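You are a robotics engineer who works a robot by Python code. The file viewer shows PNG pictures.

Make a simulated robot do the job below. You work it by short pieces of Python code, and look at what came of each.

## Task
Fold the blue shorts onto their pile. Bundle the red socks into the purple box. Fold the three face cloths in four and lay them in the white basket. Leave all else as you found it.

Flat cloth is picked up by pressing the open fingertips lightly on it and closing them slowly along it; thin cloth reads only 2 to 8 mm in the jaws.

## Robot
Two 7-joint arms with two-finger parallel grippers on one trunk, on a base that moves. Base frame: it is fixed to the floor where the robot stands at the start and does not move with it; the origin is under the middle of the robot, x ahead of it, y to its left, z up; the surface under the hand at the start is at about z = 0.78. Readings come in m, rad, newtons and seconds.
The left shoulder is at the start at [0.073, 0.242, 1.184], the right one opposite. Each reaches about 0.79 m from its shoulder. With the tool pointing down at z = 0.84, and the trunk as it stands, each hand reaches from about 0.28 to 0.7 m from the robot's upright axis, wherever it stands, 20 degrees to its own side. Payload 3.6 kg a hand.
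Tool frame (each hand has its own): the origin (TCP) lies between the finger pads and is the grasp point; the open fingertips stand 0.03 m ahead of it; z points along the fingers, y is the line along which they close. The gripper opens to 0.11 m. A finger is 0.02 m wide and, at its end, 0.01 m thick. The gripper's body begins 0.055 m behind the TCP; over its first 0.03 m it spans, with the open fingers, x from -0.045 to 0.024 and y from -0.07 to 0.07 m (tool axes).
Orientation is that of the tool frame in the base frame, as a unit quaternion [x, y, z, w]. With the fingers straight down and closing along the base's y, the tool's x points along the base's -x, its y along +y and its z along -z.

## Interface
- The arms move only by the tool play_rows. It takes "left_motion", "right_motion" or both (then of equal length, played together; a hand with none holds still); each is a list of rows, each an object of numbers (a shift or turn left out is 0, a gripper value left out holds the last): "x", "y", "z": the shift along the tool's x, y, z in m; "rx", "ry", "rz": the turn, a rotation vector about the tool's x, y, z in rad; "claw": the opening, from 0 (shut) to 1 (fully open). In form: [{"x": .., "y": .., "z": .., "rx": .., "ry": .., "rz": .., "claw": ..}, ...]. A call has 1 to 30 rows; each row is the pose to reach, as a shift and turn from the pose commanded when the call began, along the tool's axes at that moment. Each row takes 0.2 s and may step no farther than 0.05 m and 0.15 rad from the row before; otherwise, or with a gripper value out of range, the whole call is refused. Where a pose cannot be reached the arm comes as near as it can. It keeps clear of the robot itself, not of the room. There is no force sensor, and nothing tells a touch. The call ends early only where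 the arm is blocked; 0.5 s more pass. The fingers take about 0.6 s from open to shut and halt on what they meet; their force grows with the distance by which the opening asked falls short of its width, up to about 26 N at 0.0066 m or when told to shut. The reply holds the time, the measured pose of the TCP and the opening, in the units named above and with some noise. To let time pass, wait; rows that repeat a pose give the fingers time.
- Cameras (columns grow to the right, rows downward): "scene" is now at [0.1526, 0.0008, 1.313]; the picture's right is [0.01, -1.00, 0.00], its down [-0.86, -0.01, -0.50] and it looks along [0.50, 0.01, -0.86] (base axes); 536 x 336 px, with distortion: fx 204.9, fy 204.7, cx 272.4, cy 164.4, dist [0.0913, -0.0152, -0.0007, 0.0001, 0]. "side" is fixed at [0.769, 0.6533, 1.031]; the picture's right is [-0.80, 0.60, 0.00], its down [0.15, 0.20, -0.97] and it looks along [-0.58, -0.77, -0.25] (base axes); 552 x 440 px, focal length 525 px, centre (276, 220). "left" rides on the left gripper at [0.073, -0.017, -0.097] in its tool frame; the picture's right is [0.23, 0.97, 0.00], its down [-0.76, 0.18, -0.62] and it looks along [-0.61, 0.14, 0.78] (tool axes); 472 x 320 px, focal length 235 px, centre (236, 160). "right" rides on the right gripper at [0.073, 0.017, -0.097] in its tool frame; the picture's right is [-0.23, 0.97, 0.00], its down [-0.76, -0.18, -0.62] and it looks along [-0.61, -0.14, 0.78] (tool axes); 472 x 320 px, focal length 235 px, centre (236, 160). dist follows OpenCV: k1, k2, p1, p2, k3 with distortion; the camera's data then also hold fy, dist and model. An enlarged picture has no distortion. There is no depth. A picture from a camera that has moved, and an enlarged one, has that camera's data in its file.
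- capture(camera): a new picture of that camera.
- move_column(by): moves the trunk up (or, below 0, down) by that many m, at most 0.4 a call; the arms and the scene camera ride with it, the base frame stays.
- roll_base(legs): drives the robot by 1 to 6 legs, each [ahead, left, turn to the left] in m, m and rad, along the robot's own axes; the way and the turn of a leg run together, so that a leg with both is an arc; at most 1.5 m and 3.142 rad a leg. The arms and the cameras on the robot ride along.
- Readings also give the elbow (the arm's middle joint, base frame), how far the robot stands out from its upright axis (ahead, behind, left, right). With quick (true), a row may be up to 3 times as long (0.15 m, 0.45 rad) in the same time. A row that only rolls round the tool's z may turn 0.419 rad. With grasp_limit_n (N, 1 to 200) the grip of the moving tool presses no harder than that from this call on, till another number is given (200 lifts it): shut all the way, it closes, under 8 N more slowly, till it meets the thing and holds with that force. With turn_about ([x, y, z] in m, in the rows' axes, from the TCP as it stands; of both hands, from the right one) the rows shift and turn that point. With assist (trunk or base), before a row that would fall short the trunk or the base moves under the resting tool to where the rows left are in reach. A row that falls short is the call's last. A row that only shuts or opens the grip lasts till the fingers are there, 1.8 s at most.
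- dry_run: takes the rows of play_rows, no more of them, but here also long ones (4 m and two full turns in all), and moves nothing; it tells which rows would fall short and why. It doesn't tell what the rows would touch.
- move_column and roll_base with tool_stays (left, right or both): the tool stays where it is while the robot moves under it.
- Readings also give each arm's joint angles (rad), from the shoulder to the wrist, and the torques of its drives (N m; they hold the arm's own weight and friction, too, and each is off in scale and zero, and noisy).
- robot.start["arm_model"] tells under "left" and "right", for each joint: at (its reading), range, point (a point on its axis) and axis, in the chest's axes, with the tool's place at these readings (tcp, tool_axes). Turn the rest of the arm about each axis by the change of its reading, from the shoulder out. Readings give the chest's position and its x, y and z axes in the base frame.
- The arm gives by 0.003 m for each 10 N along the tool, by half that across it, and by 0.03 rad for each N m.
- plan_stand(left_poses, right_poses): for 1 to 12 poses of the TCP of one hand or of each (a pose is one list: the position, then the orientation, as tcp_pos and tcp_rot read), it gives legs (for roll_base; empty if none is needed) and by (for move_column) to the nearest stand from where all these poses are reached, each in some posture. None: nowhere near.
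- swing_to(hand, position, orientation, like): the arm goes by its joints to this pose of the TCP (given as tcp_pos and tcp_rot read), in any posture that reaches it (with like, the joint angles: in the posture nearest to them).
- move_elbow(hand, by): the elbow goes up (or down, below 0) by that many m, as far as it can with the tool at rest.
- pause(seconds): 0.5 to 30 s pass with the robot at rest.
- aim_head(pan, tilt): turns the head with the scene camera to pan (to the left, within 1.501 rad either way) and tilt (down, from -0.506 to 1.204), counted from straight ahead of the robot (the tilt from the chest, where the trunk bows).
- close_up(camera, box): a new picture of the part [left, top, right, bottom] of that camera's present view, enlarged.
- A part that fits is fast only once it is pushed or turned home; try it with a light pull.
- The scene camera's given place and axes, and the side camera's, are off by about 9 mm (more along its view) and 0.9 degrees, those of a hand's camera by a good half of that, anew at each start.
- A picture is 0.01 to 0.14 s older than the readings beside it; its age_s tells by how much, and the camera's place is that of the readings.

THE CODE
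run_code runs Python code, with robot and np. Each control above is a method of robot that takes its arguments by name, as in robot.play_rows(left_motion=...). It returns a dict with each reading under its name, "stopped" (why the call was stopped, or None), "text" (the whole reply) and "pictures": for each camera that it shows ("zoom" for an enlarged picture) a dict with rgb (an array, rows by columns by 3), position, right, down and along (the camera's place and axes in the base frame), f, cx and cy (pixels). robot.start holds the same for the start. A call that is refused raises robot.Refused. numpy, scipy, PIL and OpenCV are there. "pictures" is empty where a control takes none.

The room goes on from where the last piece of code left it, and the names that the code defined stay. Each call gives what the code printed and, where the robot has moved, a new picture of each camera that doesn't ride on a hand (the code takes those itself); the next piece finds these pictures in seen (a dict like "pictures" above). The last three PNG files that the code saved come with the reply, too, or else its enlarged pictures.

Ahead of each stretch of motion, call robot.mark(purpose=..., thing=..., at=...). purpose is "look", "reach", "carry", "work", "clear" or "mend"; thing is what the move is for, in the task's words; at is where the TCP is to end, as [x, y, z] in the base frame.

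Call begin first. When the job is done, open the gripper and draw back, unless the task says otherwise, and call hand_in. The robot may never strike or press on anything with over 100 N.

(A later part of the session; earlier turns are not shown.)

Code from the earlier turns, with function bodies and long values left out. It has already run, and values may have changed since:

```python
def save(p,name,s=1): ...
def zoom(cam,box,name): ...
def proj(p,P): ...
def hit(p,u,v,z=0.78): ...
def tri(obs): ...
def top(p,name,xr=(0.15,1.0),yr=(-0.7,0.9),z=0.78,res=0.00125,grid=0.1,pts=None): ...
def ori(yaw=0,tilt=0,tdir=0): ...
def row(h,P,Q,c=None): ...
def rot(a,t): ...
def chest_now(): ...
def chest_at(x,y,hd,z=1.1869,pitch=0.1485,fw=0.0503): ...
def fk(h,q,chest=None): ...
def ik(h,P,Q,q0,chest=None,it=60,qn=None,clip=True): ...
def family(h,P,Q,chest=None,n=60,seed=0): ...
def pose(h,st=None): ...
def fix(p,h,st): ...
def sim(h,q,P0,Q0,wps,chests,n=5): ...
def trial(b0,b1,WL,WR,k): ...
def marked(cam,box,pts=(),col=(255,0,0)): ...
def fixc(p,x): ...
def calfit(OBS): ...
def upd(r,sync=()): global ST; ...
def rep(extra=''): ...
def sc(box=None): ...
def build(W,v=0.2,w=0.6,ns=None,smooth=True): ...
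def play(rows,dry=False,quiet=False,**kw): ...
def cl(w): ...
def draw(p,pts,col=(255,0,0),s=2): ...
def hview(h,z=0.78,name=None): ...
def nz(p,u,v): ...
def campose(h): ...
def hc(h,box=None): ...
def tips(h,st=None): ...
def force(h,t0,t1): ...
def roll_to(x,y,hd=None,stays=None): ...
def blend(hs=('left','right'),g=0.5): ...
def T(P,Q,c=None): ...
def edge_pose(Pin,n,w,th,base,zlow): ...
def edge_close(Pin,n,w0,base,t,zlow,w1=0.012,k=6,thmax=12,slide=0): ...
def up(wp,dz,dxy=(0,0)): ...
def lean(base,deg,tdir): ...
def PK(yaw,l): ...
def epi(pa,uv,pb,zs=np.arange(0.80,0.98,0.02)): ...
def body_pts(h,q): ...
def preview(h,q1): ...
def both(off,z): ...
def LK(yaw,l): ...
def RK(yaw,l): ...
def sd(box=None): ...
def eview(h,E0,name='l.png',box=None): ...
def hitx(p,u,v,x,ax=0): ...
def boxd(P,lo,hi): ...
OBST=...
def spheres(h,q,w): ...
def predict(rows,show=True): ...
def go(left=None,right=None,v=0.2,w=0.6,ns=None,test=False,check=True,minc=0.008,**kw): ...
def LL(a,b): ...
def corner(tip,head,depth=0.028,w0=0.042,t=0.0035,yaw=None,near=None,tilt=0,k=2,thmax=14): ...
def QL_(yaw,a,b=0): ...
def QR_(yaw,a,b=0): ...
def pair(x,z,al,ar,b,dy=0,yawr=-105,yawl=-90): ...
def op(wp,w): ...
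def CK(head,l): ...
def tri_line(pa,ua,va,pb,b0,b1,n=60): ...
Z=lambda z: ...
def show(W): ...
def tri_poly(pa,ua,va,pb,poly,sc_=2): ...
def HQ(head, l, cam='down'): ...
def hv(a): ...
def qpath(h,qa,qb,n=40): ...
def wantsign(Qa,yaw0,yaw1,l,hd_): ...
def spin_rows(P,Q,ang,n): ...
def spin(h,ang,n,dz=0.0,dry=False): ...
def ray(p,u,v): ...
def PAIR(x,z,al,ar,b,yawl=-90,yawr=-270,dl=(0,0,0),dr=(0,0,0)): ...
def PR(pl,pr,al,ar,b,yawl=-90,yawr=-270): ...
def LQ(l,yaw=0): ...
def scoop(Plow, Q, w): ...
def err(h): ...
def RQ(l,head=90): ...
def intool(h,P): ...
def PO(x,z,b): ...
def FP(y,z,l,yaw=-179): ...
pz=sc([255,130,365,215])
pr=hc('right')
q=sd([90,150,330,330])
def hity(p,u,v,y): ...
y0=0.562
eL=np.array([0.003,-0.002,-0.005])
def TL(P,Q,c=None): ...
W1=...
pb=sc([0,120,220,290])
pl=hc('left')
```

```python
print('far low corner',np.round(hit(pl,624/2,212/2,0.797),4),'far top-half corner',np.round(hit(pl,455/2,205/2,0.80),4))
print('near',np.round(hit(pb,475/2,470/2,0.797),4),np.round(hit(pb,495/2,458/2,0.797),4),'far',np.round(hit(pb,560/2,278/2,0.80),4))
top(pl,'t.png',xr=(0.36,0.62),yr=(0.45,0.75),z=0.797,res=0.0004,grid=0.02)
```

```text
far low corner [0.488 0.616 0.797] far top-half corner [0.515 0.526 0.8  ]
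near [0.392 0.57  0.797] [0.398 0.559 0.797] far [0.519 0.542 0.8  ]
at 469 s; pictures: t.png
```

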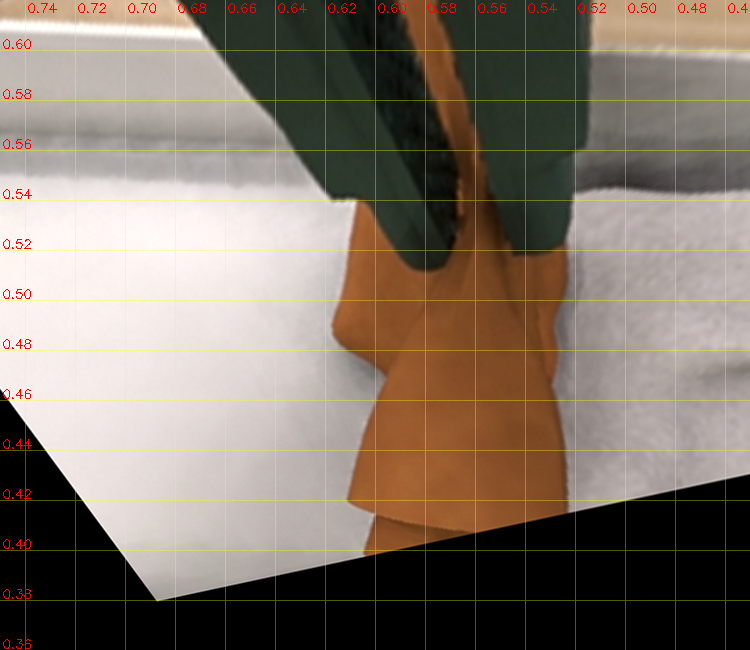

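```python
eL=np.array([0.001,-0.002,-0.0035])
go(left=[TL([0.469,0.568,0.914],LQ(32,-1.5)),TL([0.469,0.566,0.906],LQ(42,-1.5))],v=0.06,w=0.4)
pb=sc([0,120,220,290]); save(pb,'z.png',2)
pl=hc('left'); save(pl,'l.png',2)
top(pl,'t.png',xr=(0.36,0.62),yr=(0.45,0.75),z=0.79,res=0.0004,grid=0.02)
```

```text
clear {}
dry 6 rows: every row is in reach
l tcp [0.4696, 0.5855, 0.9286] err mm [ 1.1 -2.6 -3.2] rot [ 0.003 -0.003  0.002] w 0.0091 elb [0.215 0.781 1.187]
   q [ 1.2   1.68 -1.47  1.9   2.63 -1.22  0.3 ] tq [6.79, 6.7, 8.45, 0.7, 0.45, 0.19, -0.09]
r tcp [0.4882, -0.0999, 0.9339] err mm [-0.4  0.9 -1.5] rot [ 0.003 -0.004 -0.001] w 0.0405 elb [ 0.204 -0.273  1.045]
   q [ 0.76  0.99 -0.56  1.77  2.22 -1.86 -2.07] tq [12.04, 6.79, 6.06, 3.22, 0.51, 0.28, -0.17]
t 472.2 base [0.0693, 0.2426, -0.136] chest [0.1237, 0.2359, 1.1851] stopped None
at 472 s; pictures: scene, side, z.png, l.png, t.png
```

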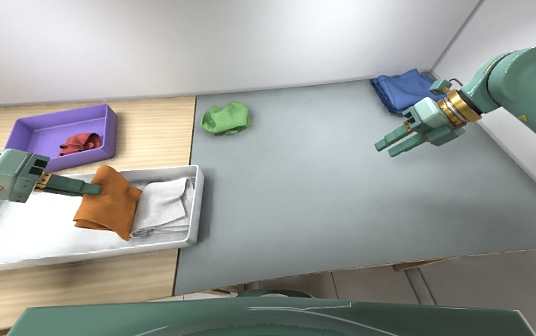

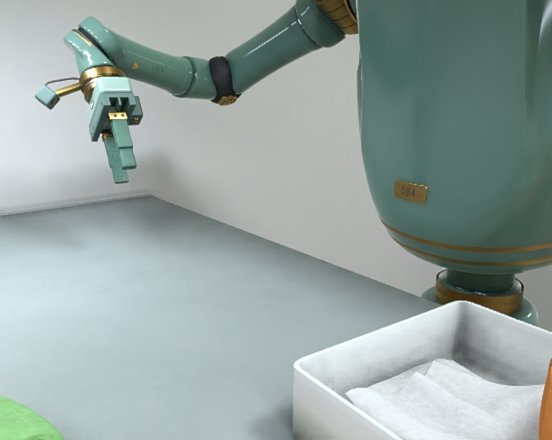

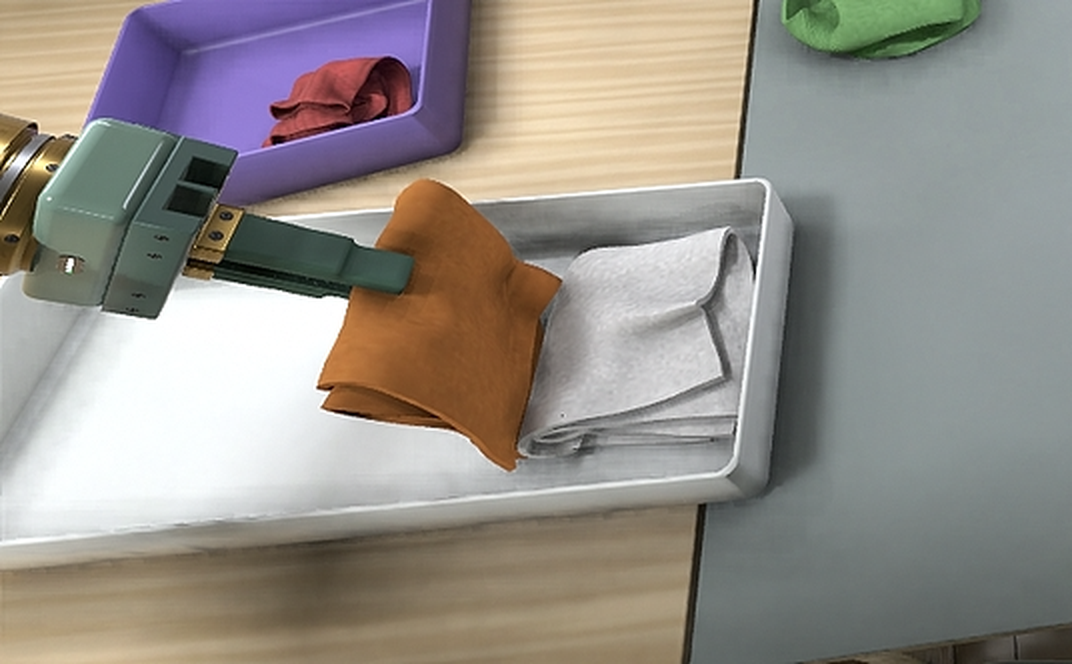

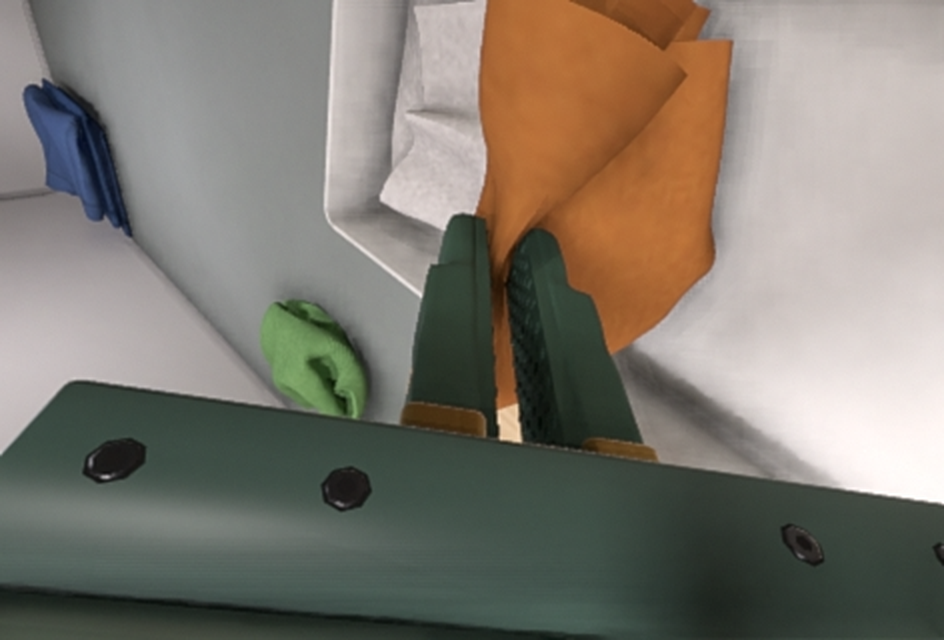

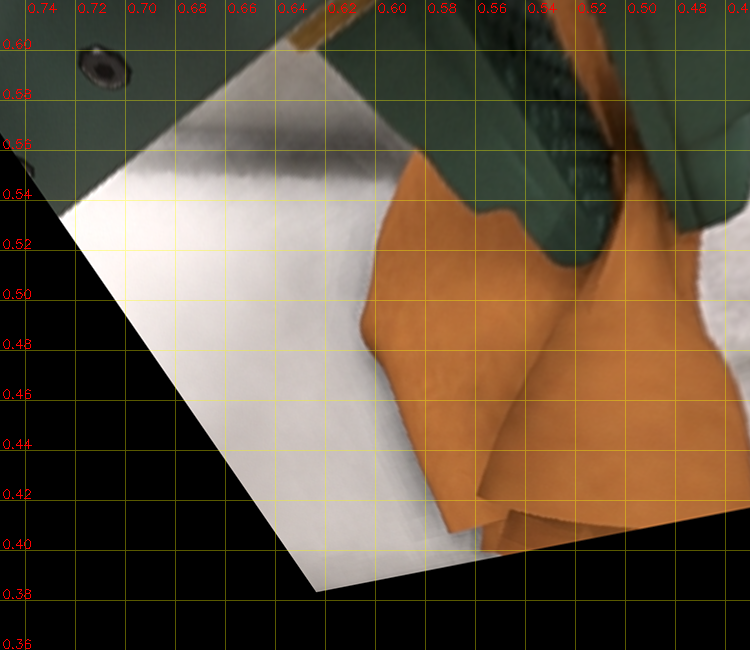

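```python
go(left=[TL([0.469,0.60,0.909],LQ(38,-1.5)),TL([0.469,0.63,0.902],LQ(34,-1.5)),TL([0.469,0.657,0.887],LQ(32,-1.5)),TL([0.469,0.678,0.866],LQ(32,-1.5))],v=0.09,w=0.4)
pb=sc([0,120,220,290]); save(pb,'z.png',2)
pl=hc('left'); save(pl,'l.png',2)
top(pl,'t.png',xr=(0.36,0.62),yr=(0.45,0.75),z=0.79,res=0.0004,grid=0.02)
```

```text
clear {}
dry 8 rows: every row is in reach
l tcp [0.4692, 0.6945, 0.8922] err mm [ 0.8 -1.4 -2.7] rot [-0.003 -0.005  0.003] w 0.0090 elb [0.212 0.783 1.188]
   q [ 1.14  1.68 -1.48  1.62  2.62 -1.34  0.12] tq [6.52, 8.94, 7.58, 0.33, 0.22, 0.0, -0.08]
r tcp [0.4882, -0.0999, 0.9338] err mm [-0.4  0.9 -1.6] rot [ 0.003 -0.004 -0.001] w 0.0405 elb [ 0.204 -0.273  1.045]
   q [ 0.76  0.99 -0.56  1.77  2.22 -1.86 -2.07] tq [12.19, 6.52, 6.35, 3.1, 0.44, 0.28, -0.24]
t 474.3 base [0.0693, 0.2426, -0.136] chest [0.1237, 0.2358, 1.1851] stopped None
at 474 s; pictures: scene, side, z.png, l.png, t.png
```

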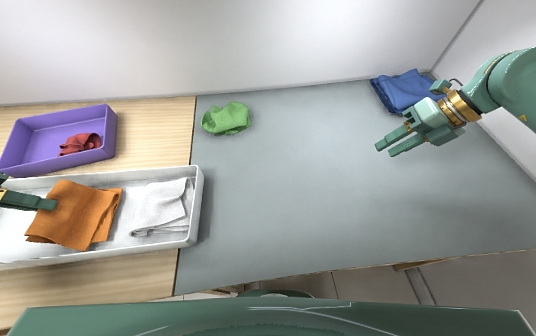

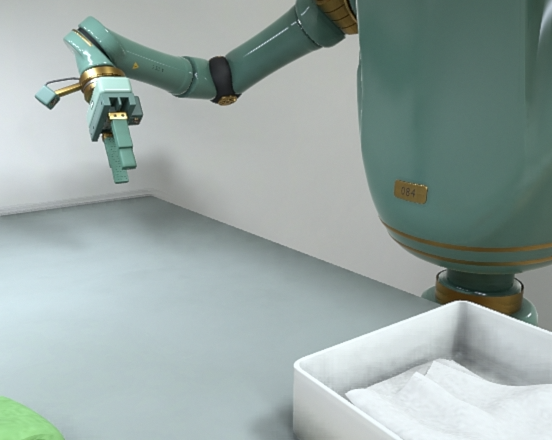

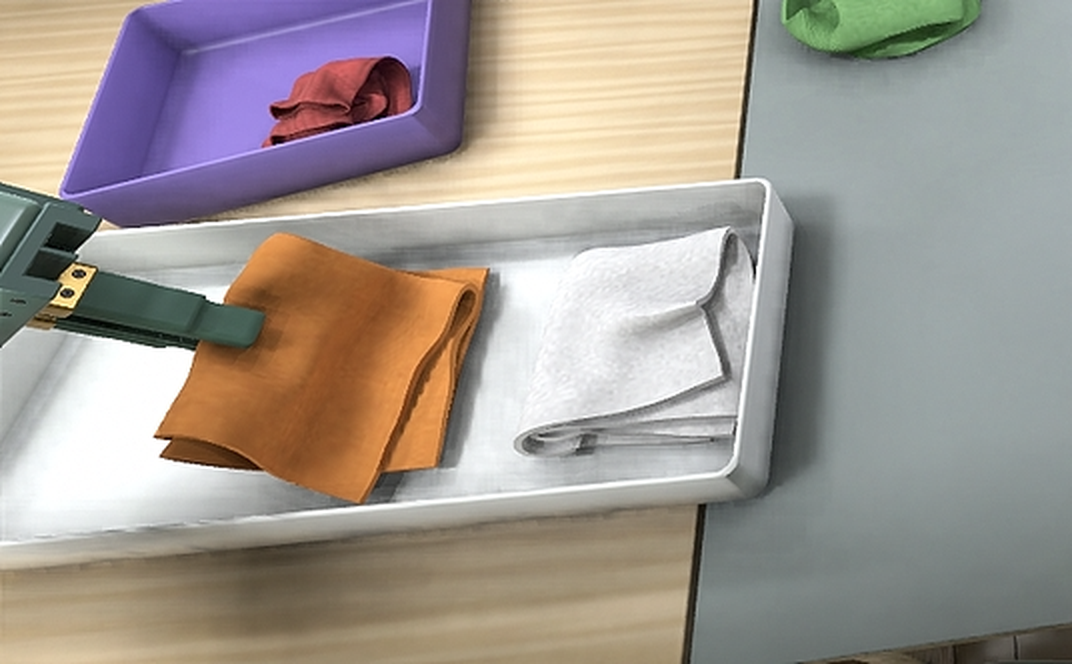

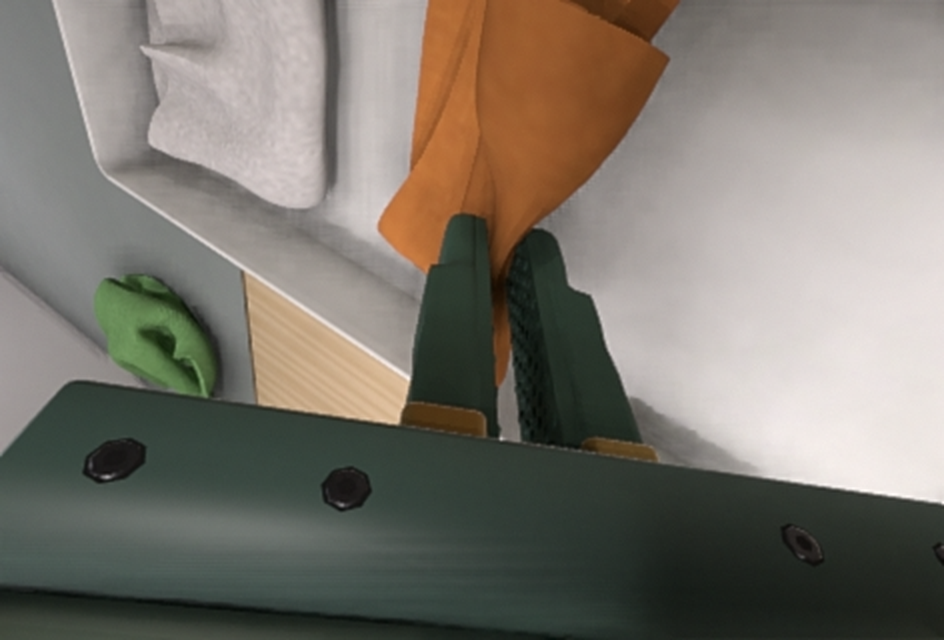

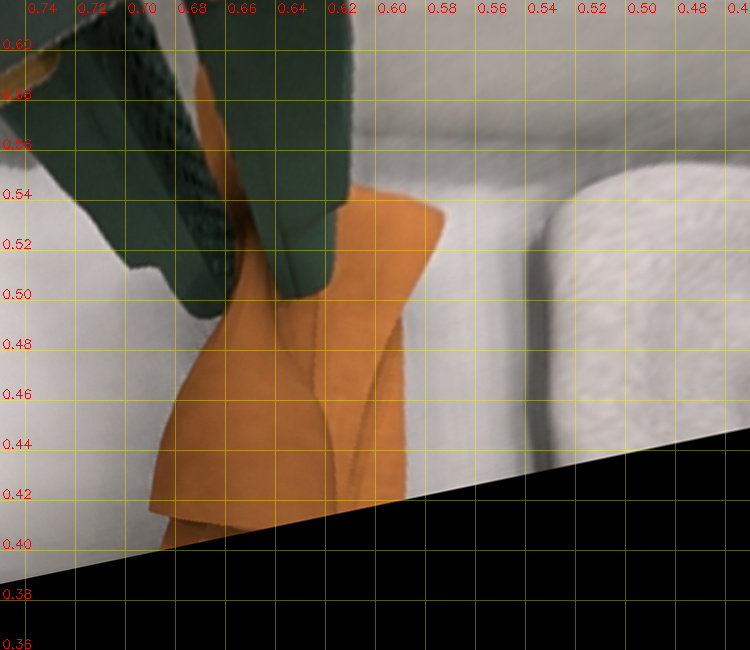

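```python
for nm,(u,v) in dict(topnear=(361,502),botnear=(437,467),botfar=(488,268),topfar=(476,285),foldnear=(155,436)).items():
    print(nm,[np.round(hit(pb,u/2,v/2,z),3).tolist() for z in (0.79,0.805,0.82,0.86)])
pb2=sc([20,170,140,260]); save(pb2,'z.png',2)
```

```text
topnear [[0.384, 0.639, 0.79], [0.38, 0.628, 0.805], [0.375, 0.616, 0.82], [0.363, 0.584, 0.86]]
botnear [[0.4, 0.599, 0.79], [0.395, 0.588, 0.805], [0.39, 0.577, 0.82], [0.376, 0.549, 0.86]]
botfar [[0.54, 0.601, 0.79], [0.531, 0.59, 0.805], [0.522, 0.58, 0.82], [0.498, 0.551, 0.86]]
topfar [[0.527, 0.606, 0.79], [0.519, 0.595, 0.805], [0.51, 0.584, 0.82], [0.487, 0.555, 0.86]]
foldnear [[0.444, 0.785, 0.79], [0.438, 0.769, 0.805], [0.432, 0.753, 0.82], [0.415, 0.71, 0.86]]
at 474 s; pictures: z.png
```

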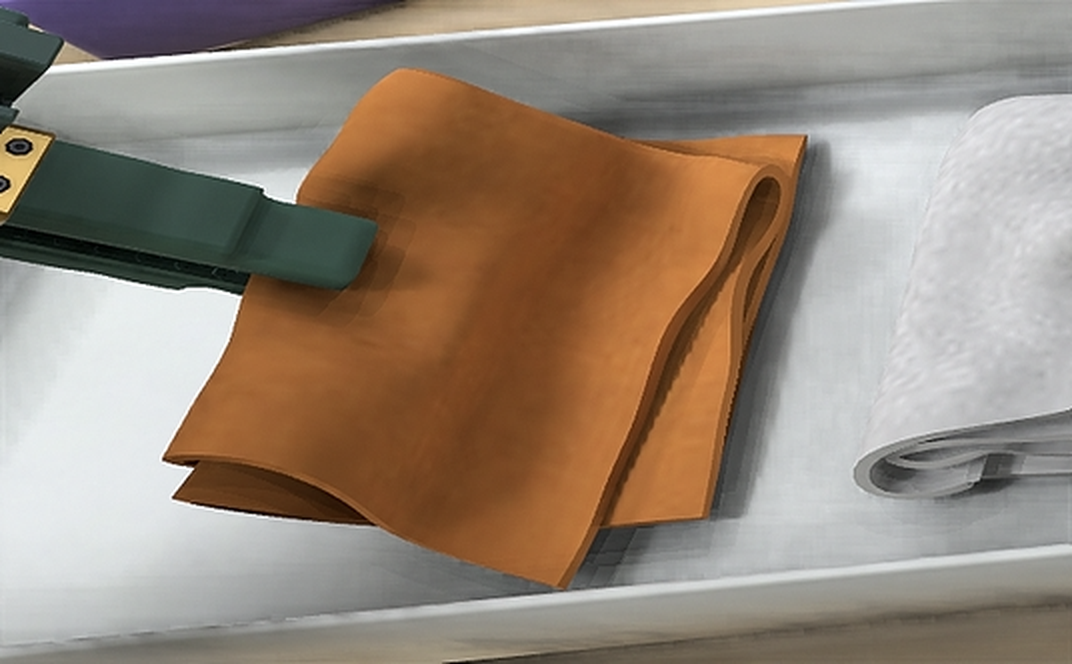

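```python
go(left=[TL([0.469,0.697,0.843],LQ(35,-1.5)),TL([0.469,0.712,0.818],LQ(38,-1.5)),TL([0.469,0.719,0.804],LQ(38,-1.5))],v=0.07,w=0.4)
pb=sc([0,150,160,290]); save(pb,'z.png',2)
pl=hc('left'); save(pl,'l.png',2)
top(pb,'t.png',xr=(0.34,0.62),yr=(0.45,0.85),z=0.795,res=0.0005,grid=0.02)
```

```text
clear {'basketF': (0.039, 'l', 'body', 5), 'basketL': (0.021, 'l', 'body', 7), 'table': (0.049, 'l', 'body', 7)}
dry 8 rows: every row is in reach
l tcp [0.4687, 0.739, 0.827] err mm [ 0.2 -0.5 -4.1] rot [ 0.01  -0.     0.001] w 0.0091 elb [0.248 0.775 1.144]
   q [ 0.56  1.51 -1.07  1.23  2.85 -1.44 -0.18] tq [6.99, 15.28, 5.52, -1.03, 0.11, -0.11, -0.07]
r tcp [0.488, -0.0998, 0.9339] err mm [-0.6  1.  -1.5] rot [ 0.003 -0.004 -0.001] w 0.0405 elb [ 0.201 -0.271  1.044]
   q [ 0.77  0.99 -0.56  1.78  2.22 -1.86 -2.07] tq [11.96, 6.98, 6.43, 3.2, 0.48, 0.28, -0.17]
t 476.3 base [0.0693, 0.2426, -0.136] chest [0.1235, 0.2353, 1.1847] stopped None
at 476 s; pictures: scene, side, z.png, l.png, t.png
```

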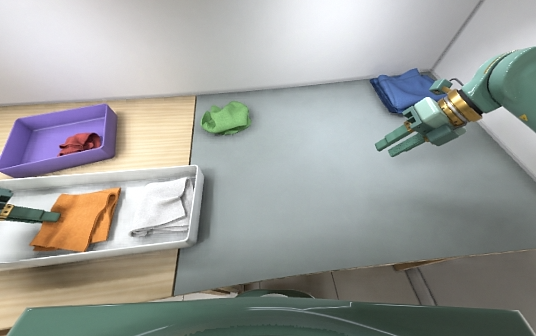

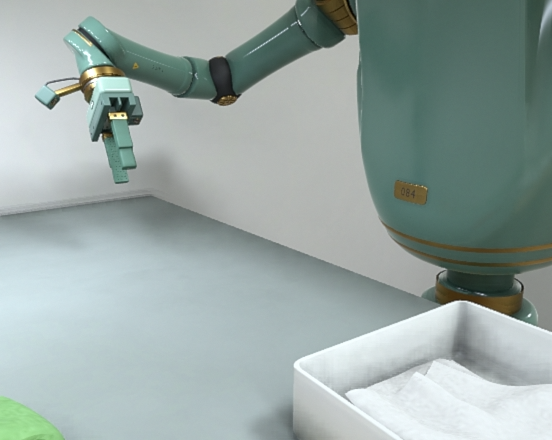

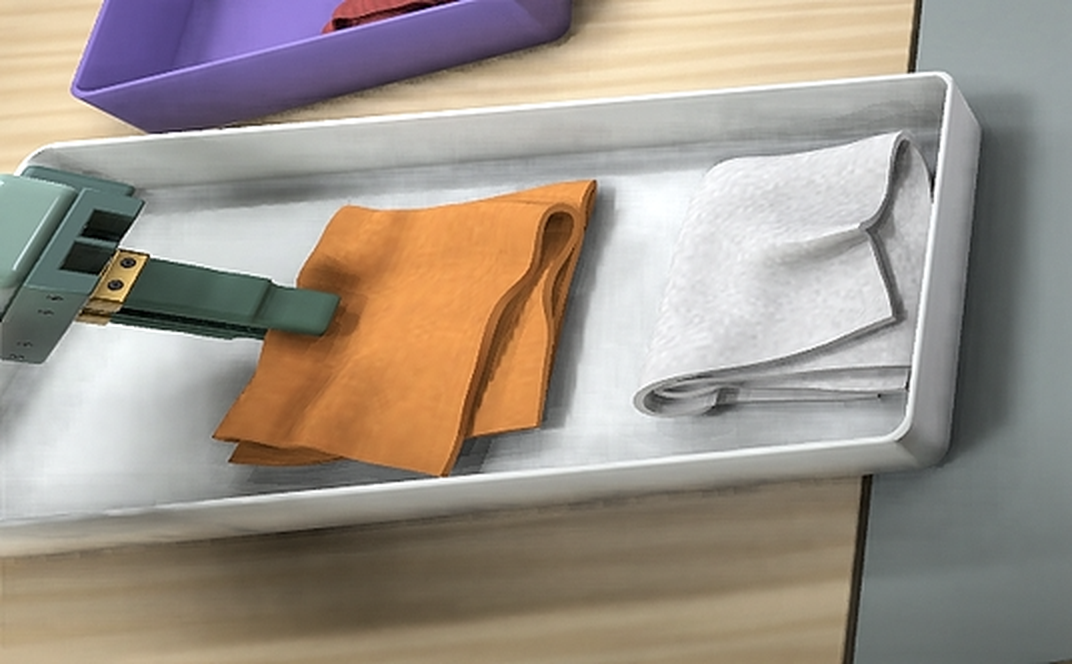

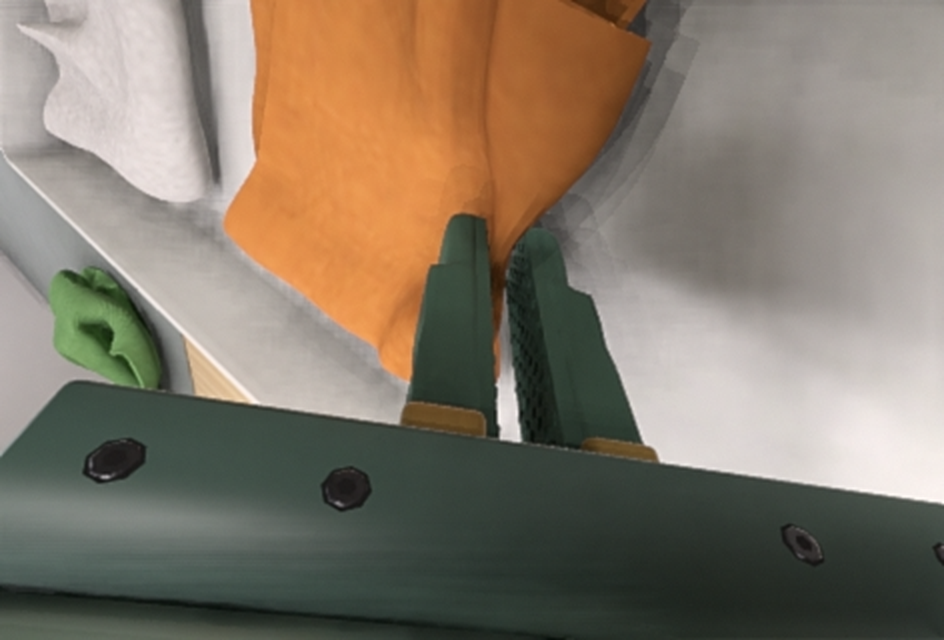

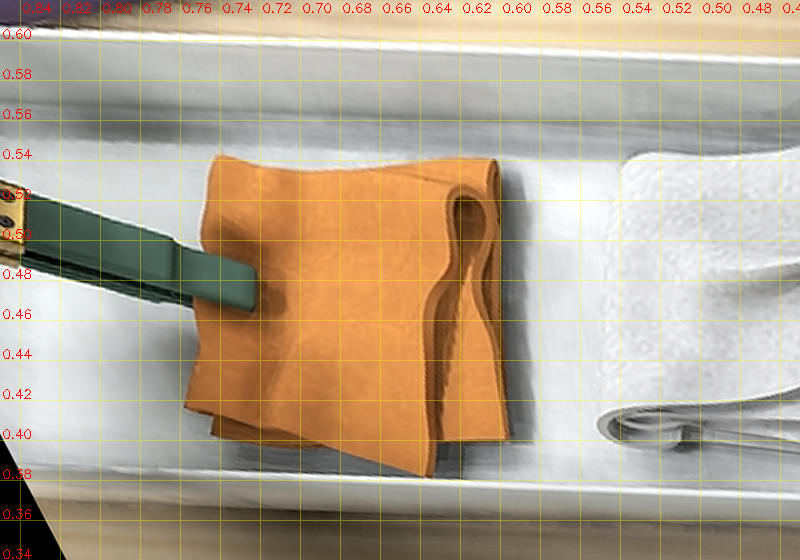

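```python
robot.mark(purpose='mend',thing='orange face cloth',at=[0.469,0.63,0.94])
go(left=[TL([0.469,0.703,0.848],LQ(35,-1.5)),TL([0.469,0.675,0.882],LQ(29,-1.5)),TL([0.469,0.645,0.903],LQ(21,-1.5)),TL([0.469,0.626,0.911],LQ(15,-1.5))],v=0.11,w=0.4)
pb=sc([0,130,180,290]); save(pb,'z.png',2)
pl=hc('left'); save(pl,'l.png',2)
top(pl,'t.png',xr=(0.36,0.62),yr=(0.48,0.78),z=0.79,res=0.0004,grid=0.02)
```

```text
clear {'basketF': (0.039, 'l', 'body', 0), 'basketL': (0.041, 'l', 'body', 0)}
dry 10 rows: every row is in reach
l tcp [0.4686, 0.6325, 0.9413] err mm [ 0.4 -3.3 -2.2] rot [ 0.003 -0.003  0.002] w 0.0089 elb [0.218 0.776 1.234]
   q [ 0.53  1.79 -0.74  2.04  2.22 -1.26  0.69] tq [7.59, 12.84, 7.84, -0.07, -0.02, 0.02, -0.16]
r tcp [0.4883, -0.0997, 0.9338] err mm [-0.3  1.1 -1.6] rot [ 0.003 -0.004 -0.001] w 0.0405 elb [ 0.201 -0.271  1.044]
   q [ 0.77  0.99 -0.56  1.78  2.22 -1.86 -2.07] tq [11.67, 7.0, 6.37, 2.74, 0.55, 0.32, -0.23]
t 478.8 base [0.0693, 0.2426, -0.136] chest [0.124, 0.2353, 1.1846] stopped None
at 480 s; pictures: scene, side, z.png, l.png, t.png
```

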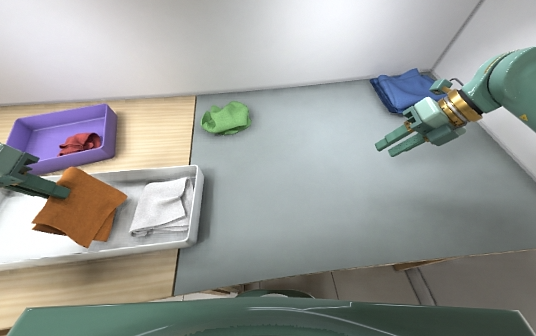

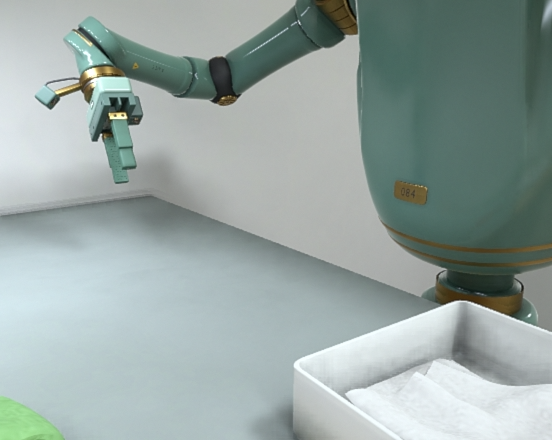

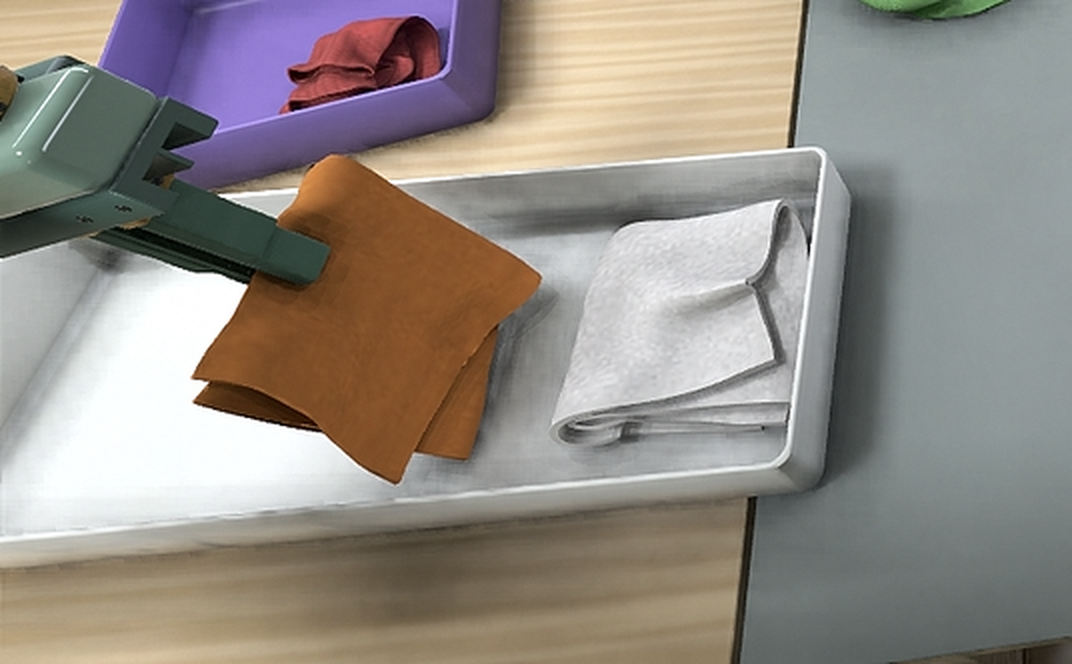

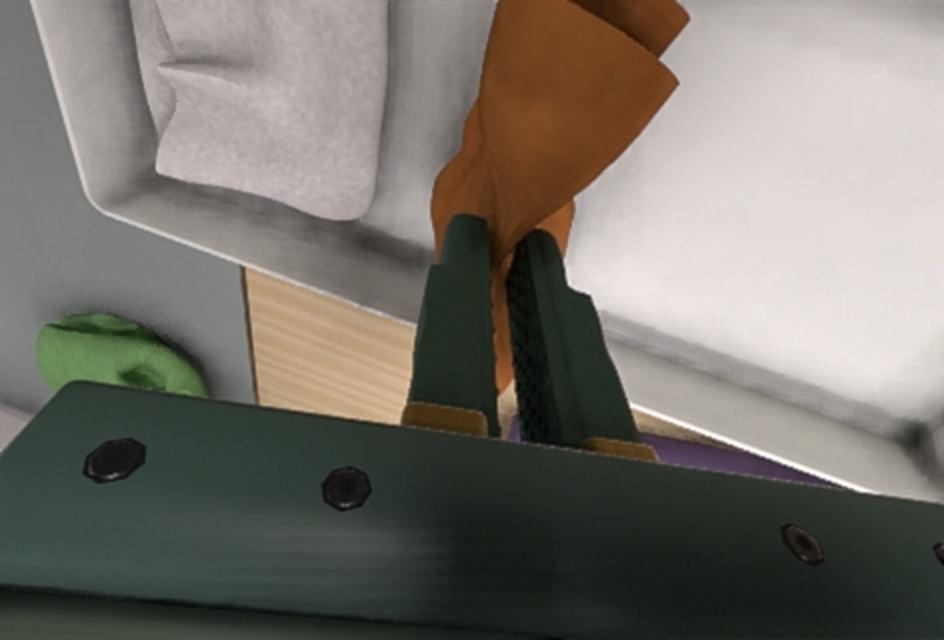

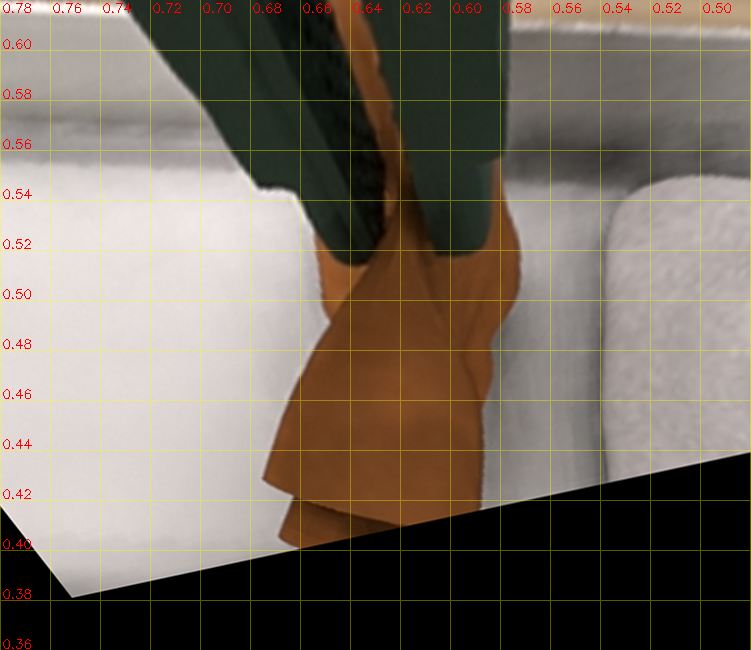

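```python
pr=hc('right'); print(proj(pr,[0.46,0.62,0.85]))
u,v=proj(pr,[0.46,0.62,0.86])
b=[max(0,int(u-45)),max(0,int(v-40))]; b+= [b[0]+90,b[1]+80]
prz=hc('right',b); save(prz,'r.png',2)
pb2=sc([20,155,140,260]); save(pb2,'z.png',2)
```

```text
[ 37.722 115.536]
at 480 s; pictures: r.png, z.png
```

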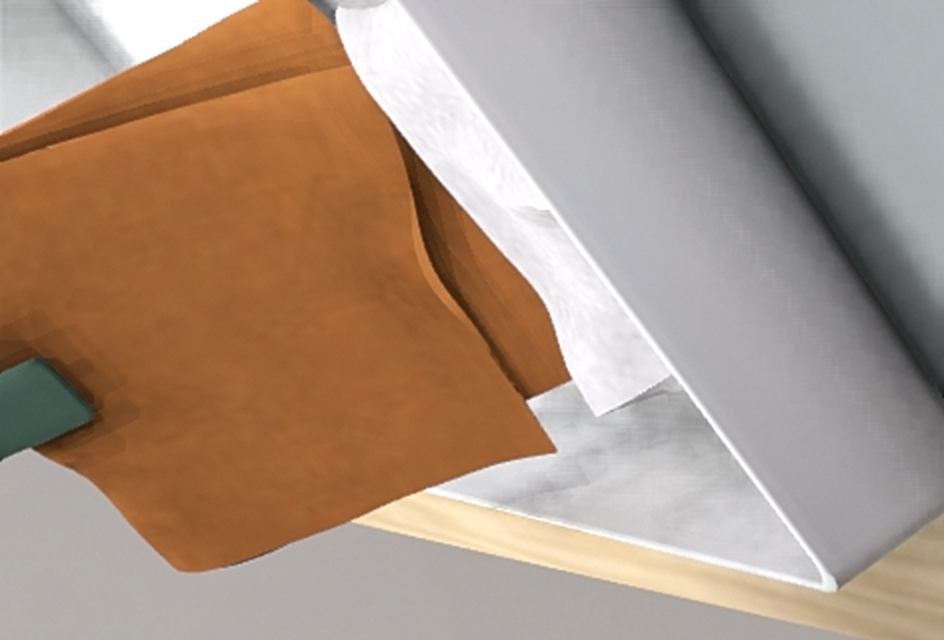

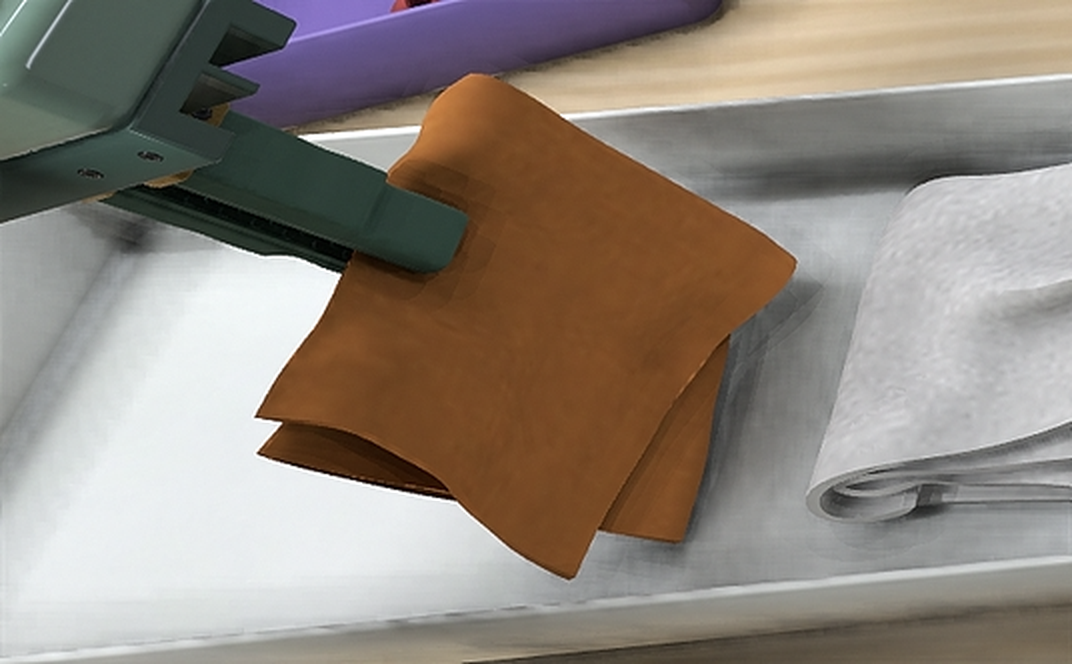

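```python
for nm,a,b in [('topnear',(573,577),(556,452)),('botnear',(684,541),(572,380)),('tip',(440,271),(95,415))]:
    print(nm,tri([(pb2,a[0]/2,a[1]/2),(prz,b[0]/2,b[1]/2)]))
print(tri_poly(pb2,797,263,prz,[(330,70),(380,100),(400,135)]))
```

```text
topnear (array([0.383, 0.613, 0.819]), [0.0012794189967749088, 0.0012794189967749185])
botnear (array([0.401, 0.592, 0.803]), [0.006093797304224186, 0.00609379730422423])
tip (array([0.459, 0.613, 0.914]), [0.0013173093178175759, 0.001317309317817829])
(array([0.505, 0.571, 0.805]), 6.446492895645914e-05, (np.float64(385.8333333333333), np.float64(110.20833333333333)))
at 480 s; pictures: none, as the robot has not moved
```

```python
go(left=[TL([0.469,0.618,0.924],LQ(10,-9)),TL([0.469,0.612,0.934],LQ(6,-20))],v=0.08,w=0.5)
robot.pause(seconds=0.5)
pb2=sc([20,150,150,260]); save(pb2,'z.png',2)
pl=hc('left'); save(pl,'l.png',2)
prz=hc('right',[0,65,100,165]); save(prz,'r.png',2)
```

```text
clear {}
dry 5 rows: every row is in reach
l tcp [0.4684, 0.6177, 0.9637] err mm [-0.7  0.8 -3.6] rot [ 0.003 -0.003  0.003] w 0.0090 elb [0.231 0.781 1.215]
   q [ 0.51  1.71 -0.54  2.14  2.14 -1.57  0.74] tq [7.25, 11.3, 8.15, 0.48, -0.02, -0.06, -0.19]
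r tcp [0.4881, -0.0998, 0.9339] err mm [-0.5  1.  -1.5] rot [ 0.003 -0.004 -0.001] w 0.0405 elb [ 0.201 -0.271  1.044]
   q [ 0.77  0.99 -0.56  1.78  2.22 -1.86 -2.07] tq [12.02, 6.72, 6.56, 2.56, 0.47, 0.38, -0.2]
t 481.1 base [0.0693, 0.2426, -0.136] chest [0.1238, 0.2353, 1.1846] stopped None
at 482 s; pictures: scene, side, z.png, l.png, r.png
```

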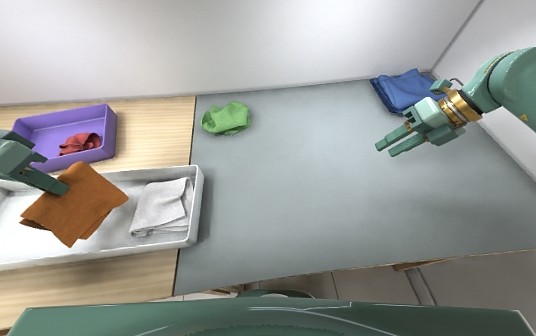

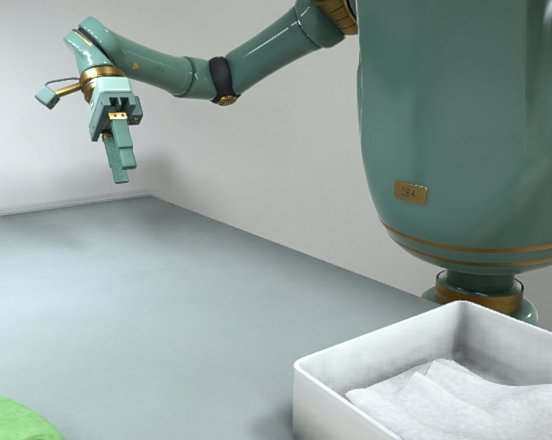

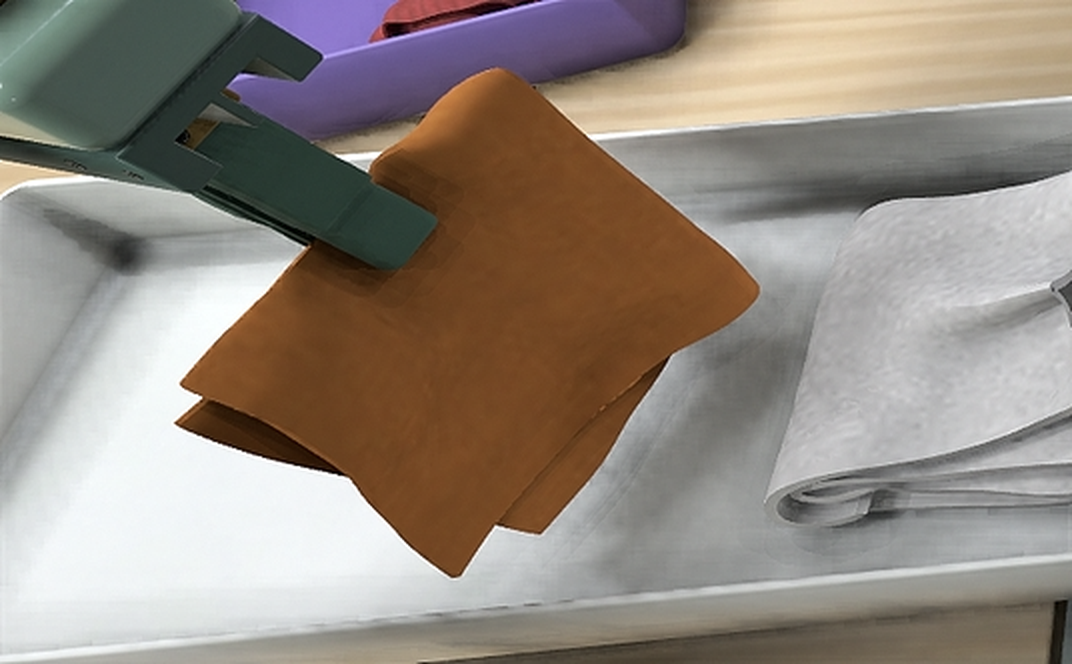

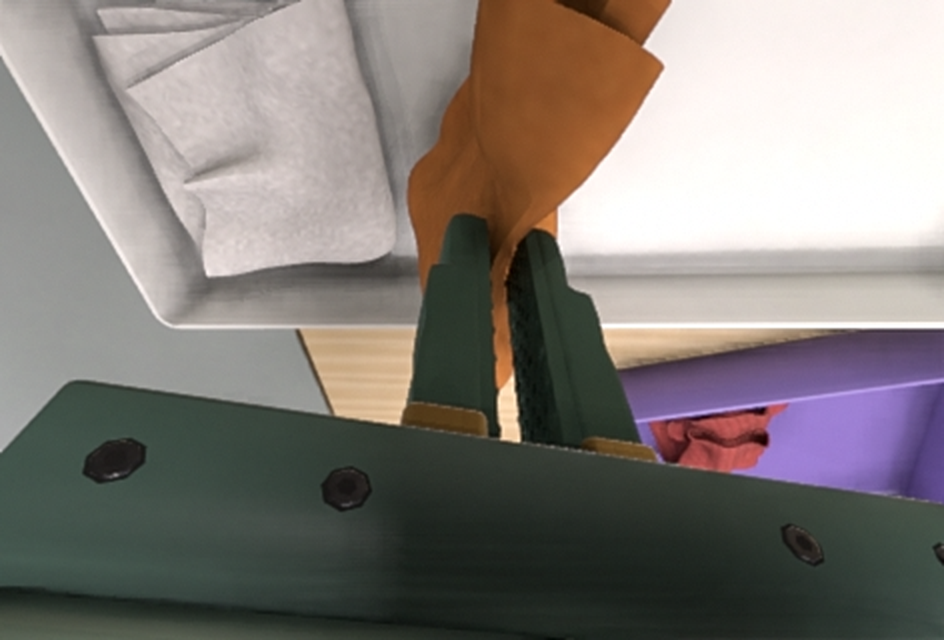

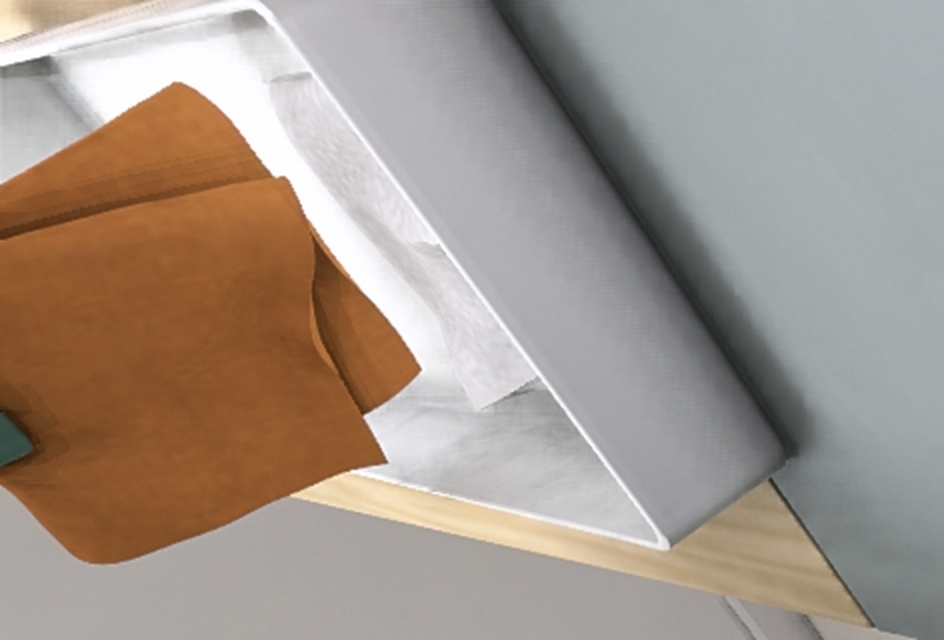

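```python
for nm,a,b in [('topnear',(458,576),(387,462)),('botnear',(541,534),(421,370)),('topfar',(758,290),(287,178))]:
    print(nm,tri([(pb2,a[0]/2,a[1]/2),(prz,b[0]/2,b[1]/2)]))
print('botfar',[np.round(hity(prz,178/2,82/2,y),3) for y in (0.60,0.62,0.64,0.66)])
print([np.round(proj(pl,hity(prz,178/2,82/2,y))*2) for y in (0.60,0.62,0.64,0.66)])
P,Q=pose('left'); print(P+Q.apply([0,0,0.03]))
```

```text
topnear (array([0.382, 0.628, 0.84 ]), [0.002192894669267503, 0.0021928946692675202])
botnear (array([0.407, 0.633, 0.803]), [0.0025118690566619823, 0.0025118690566618735])
topfar (array([0.5  , 0.567, 0.813]), [0.004405061644922302, 0.004405061644922298])
botfar [array([0.545, 0.6  , 0.815]), array([0.545, 0.62 , 0.81 ]), array([0.545, 0.64 , 0.805]), array([0.544, 0.66 , 0.8  ])]
[array([498., 268.]), array([531., 261.]), array([565., 255.]), array([598., 248.])]
[0.467 0.615 0.934]
at 482 s; pictures: none, as the robot has not moved
```

```python
eL=np.array([0.0,-0.001,-0.003])
robot.mark(purpose='carry',thing='orange face cloth',at=[0.474,0.72,0.83])
Wl=[TL([0.474,0.612,0.914],LQ(8,-20)),TL([0.474,0.64,0.913],LQ(14,-18)),TL([0.474,0.668,0.908],LQ(19,-14)),TL([0.474,0.70,0.892],LQ(24,-8)),TL([0.474,0.725,0.867],LQ(26,-3)),TL([0.474,0.742,0.836],LQ(27,-1.5)),TL([0.474,0.748,0.81],LQ(27,-1.5))]
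go(left=Wl,v=0.09,w=0.4)
pb=sc([0,150,160,290]); save(pb,'z.png',2)
pl=hc('left'); save(pl,'l.png',2)
top(pb,'t.png',xr=(0.34,0.62),yr=(0.45,0.85),z=0.795,res=0.0005,grid=0.02)
```

```text
clear {'basketF': (0.036, 'l', 'body', 15), 'basketL': (0.023, 'l', 'body', 15)}
dry 16 rows: every row is in reach
l tcp [0.4734, 0.7621, 0.8387] err mm [-1.  -0.5 -1. ] rot [ 0.001 -0.001  0.004] w 0.0089 elb [0.241 0.777 1.163]
   q [ 0.45  1.57 -0.91  1.31  2.63 -1.34 -0.08] tq [6.37, 15.36, 6.58, -0.43, 0.12, 0.12, 0.05]
r tcp [0.488, -0.0999, 0.9339] err mm [-0.6  0.9 -1.5] rot [ 0.003 -0.004 -0.001] w 0.0405 elb [ 0.201 -0.271  1.044]
   q [ 0.77  0.99 -0.56  1.78  2.22 -1.86 -2.07] tq [12.35, 7.2, 6.55, 2.6, 0.5, 0.31, -0.24]
t 485.8 base [0.0693, 0.2426, -0.136] chest [0.1236, 0.2352, 1.1847] stopped None
at 486 s; pictures: scene, side, z.png, l.png, t.png
```

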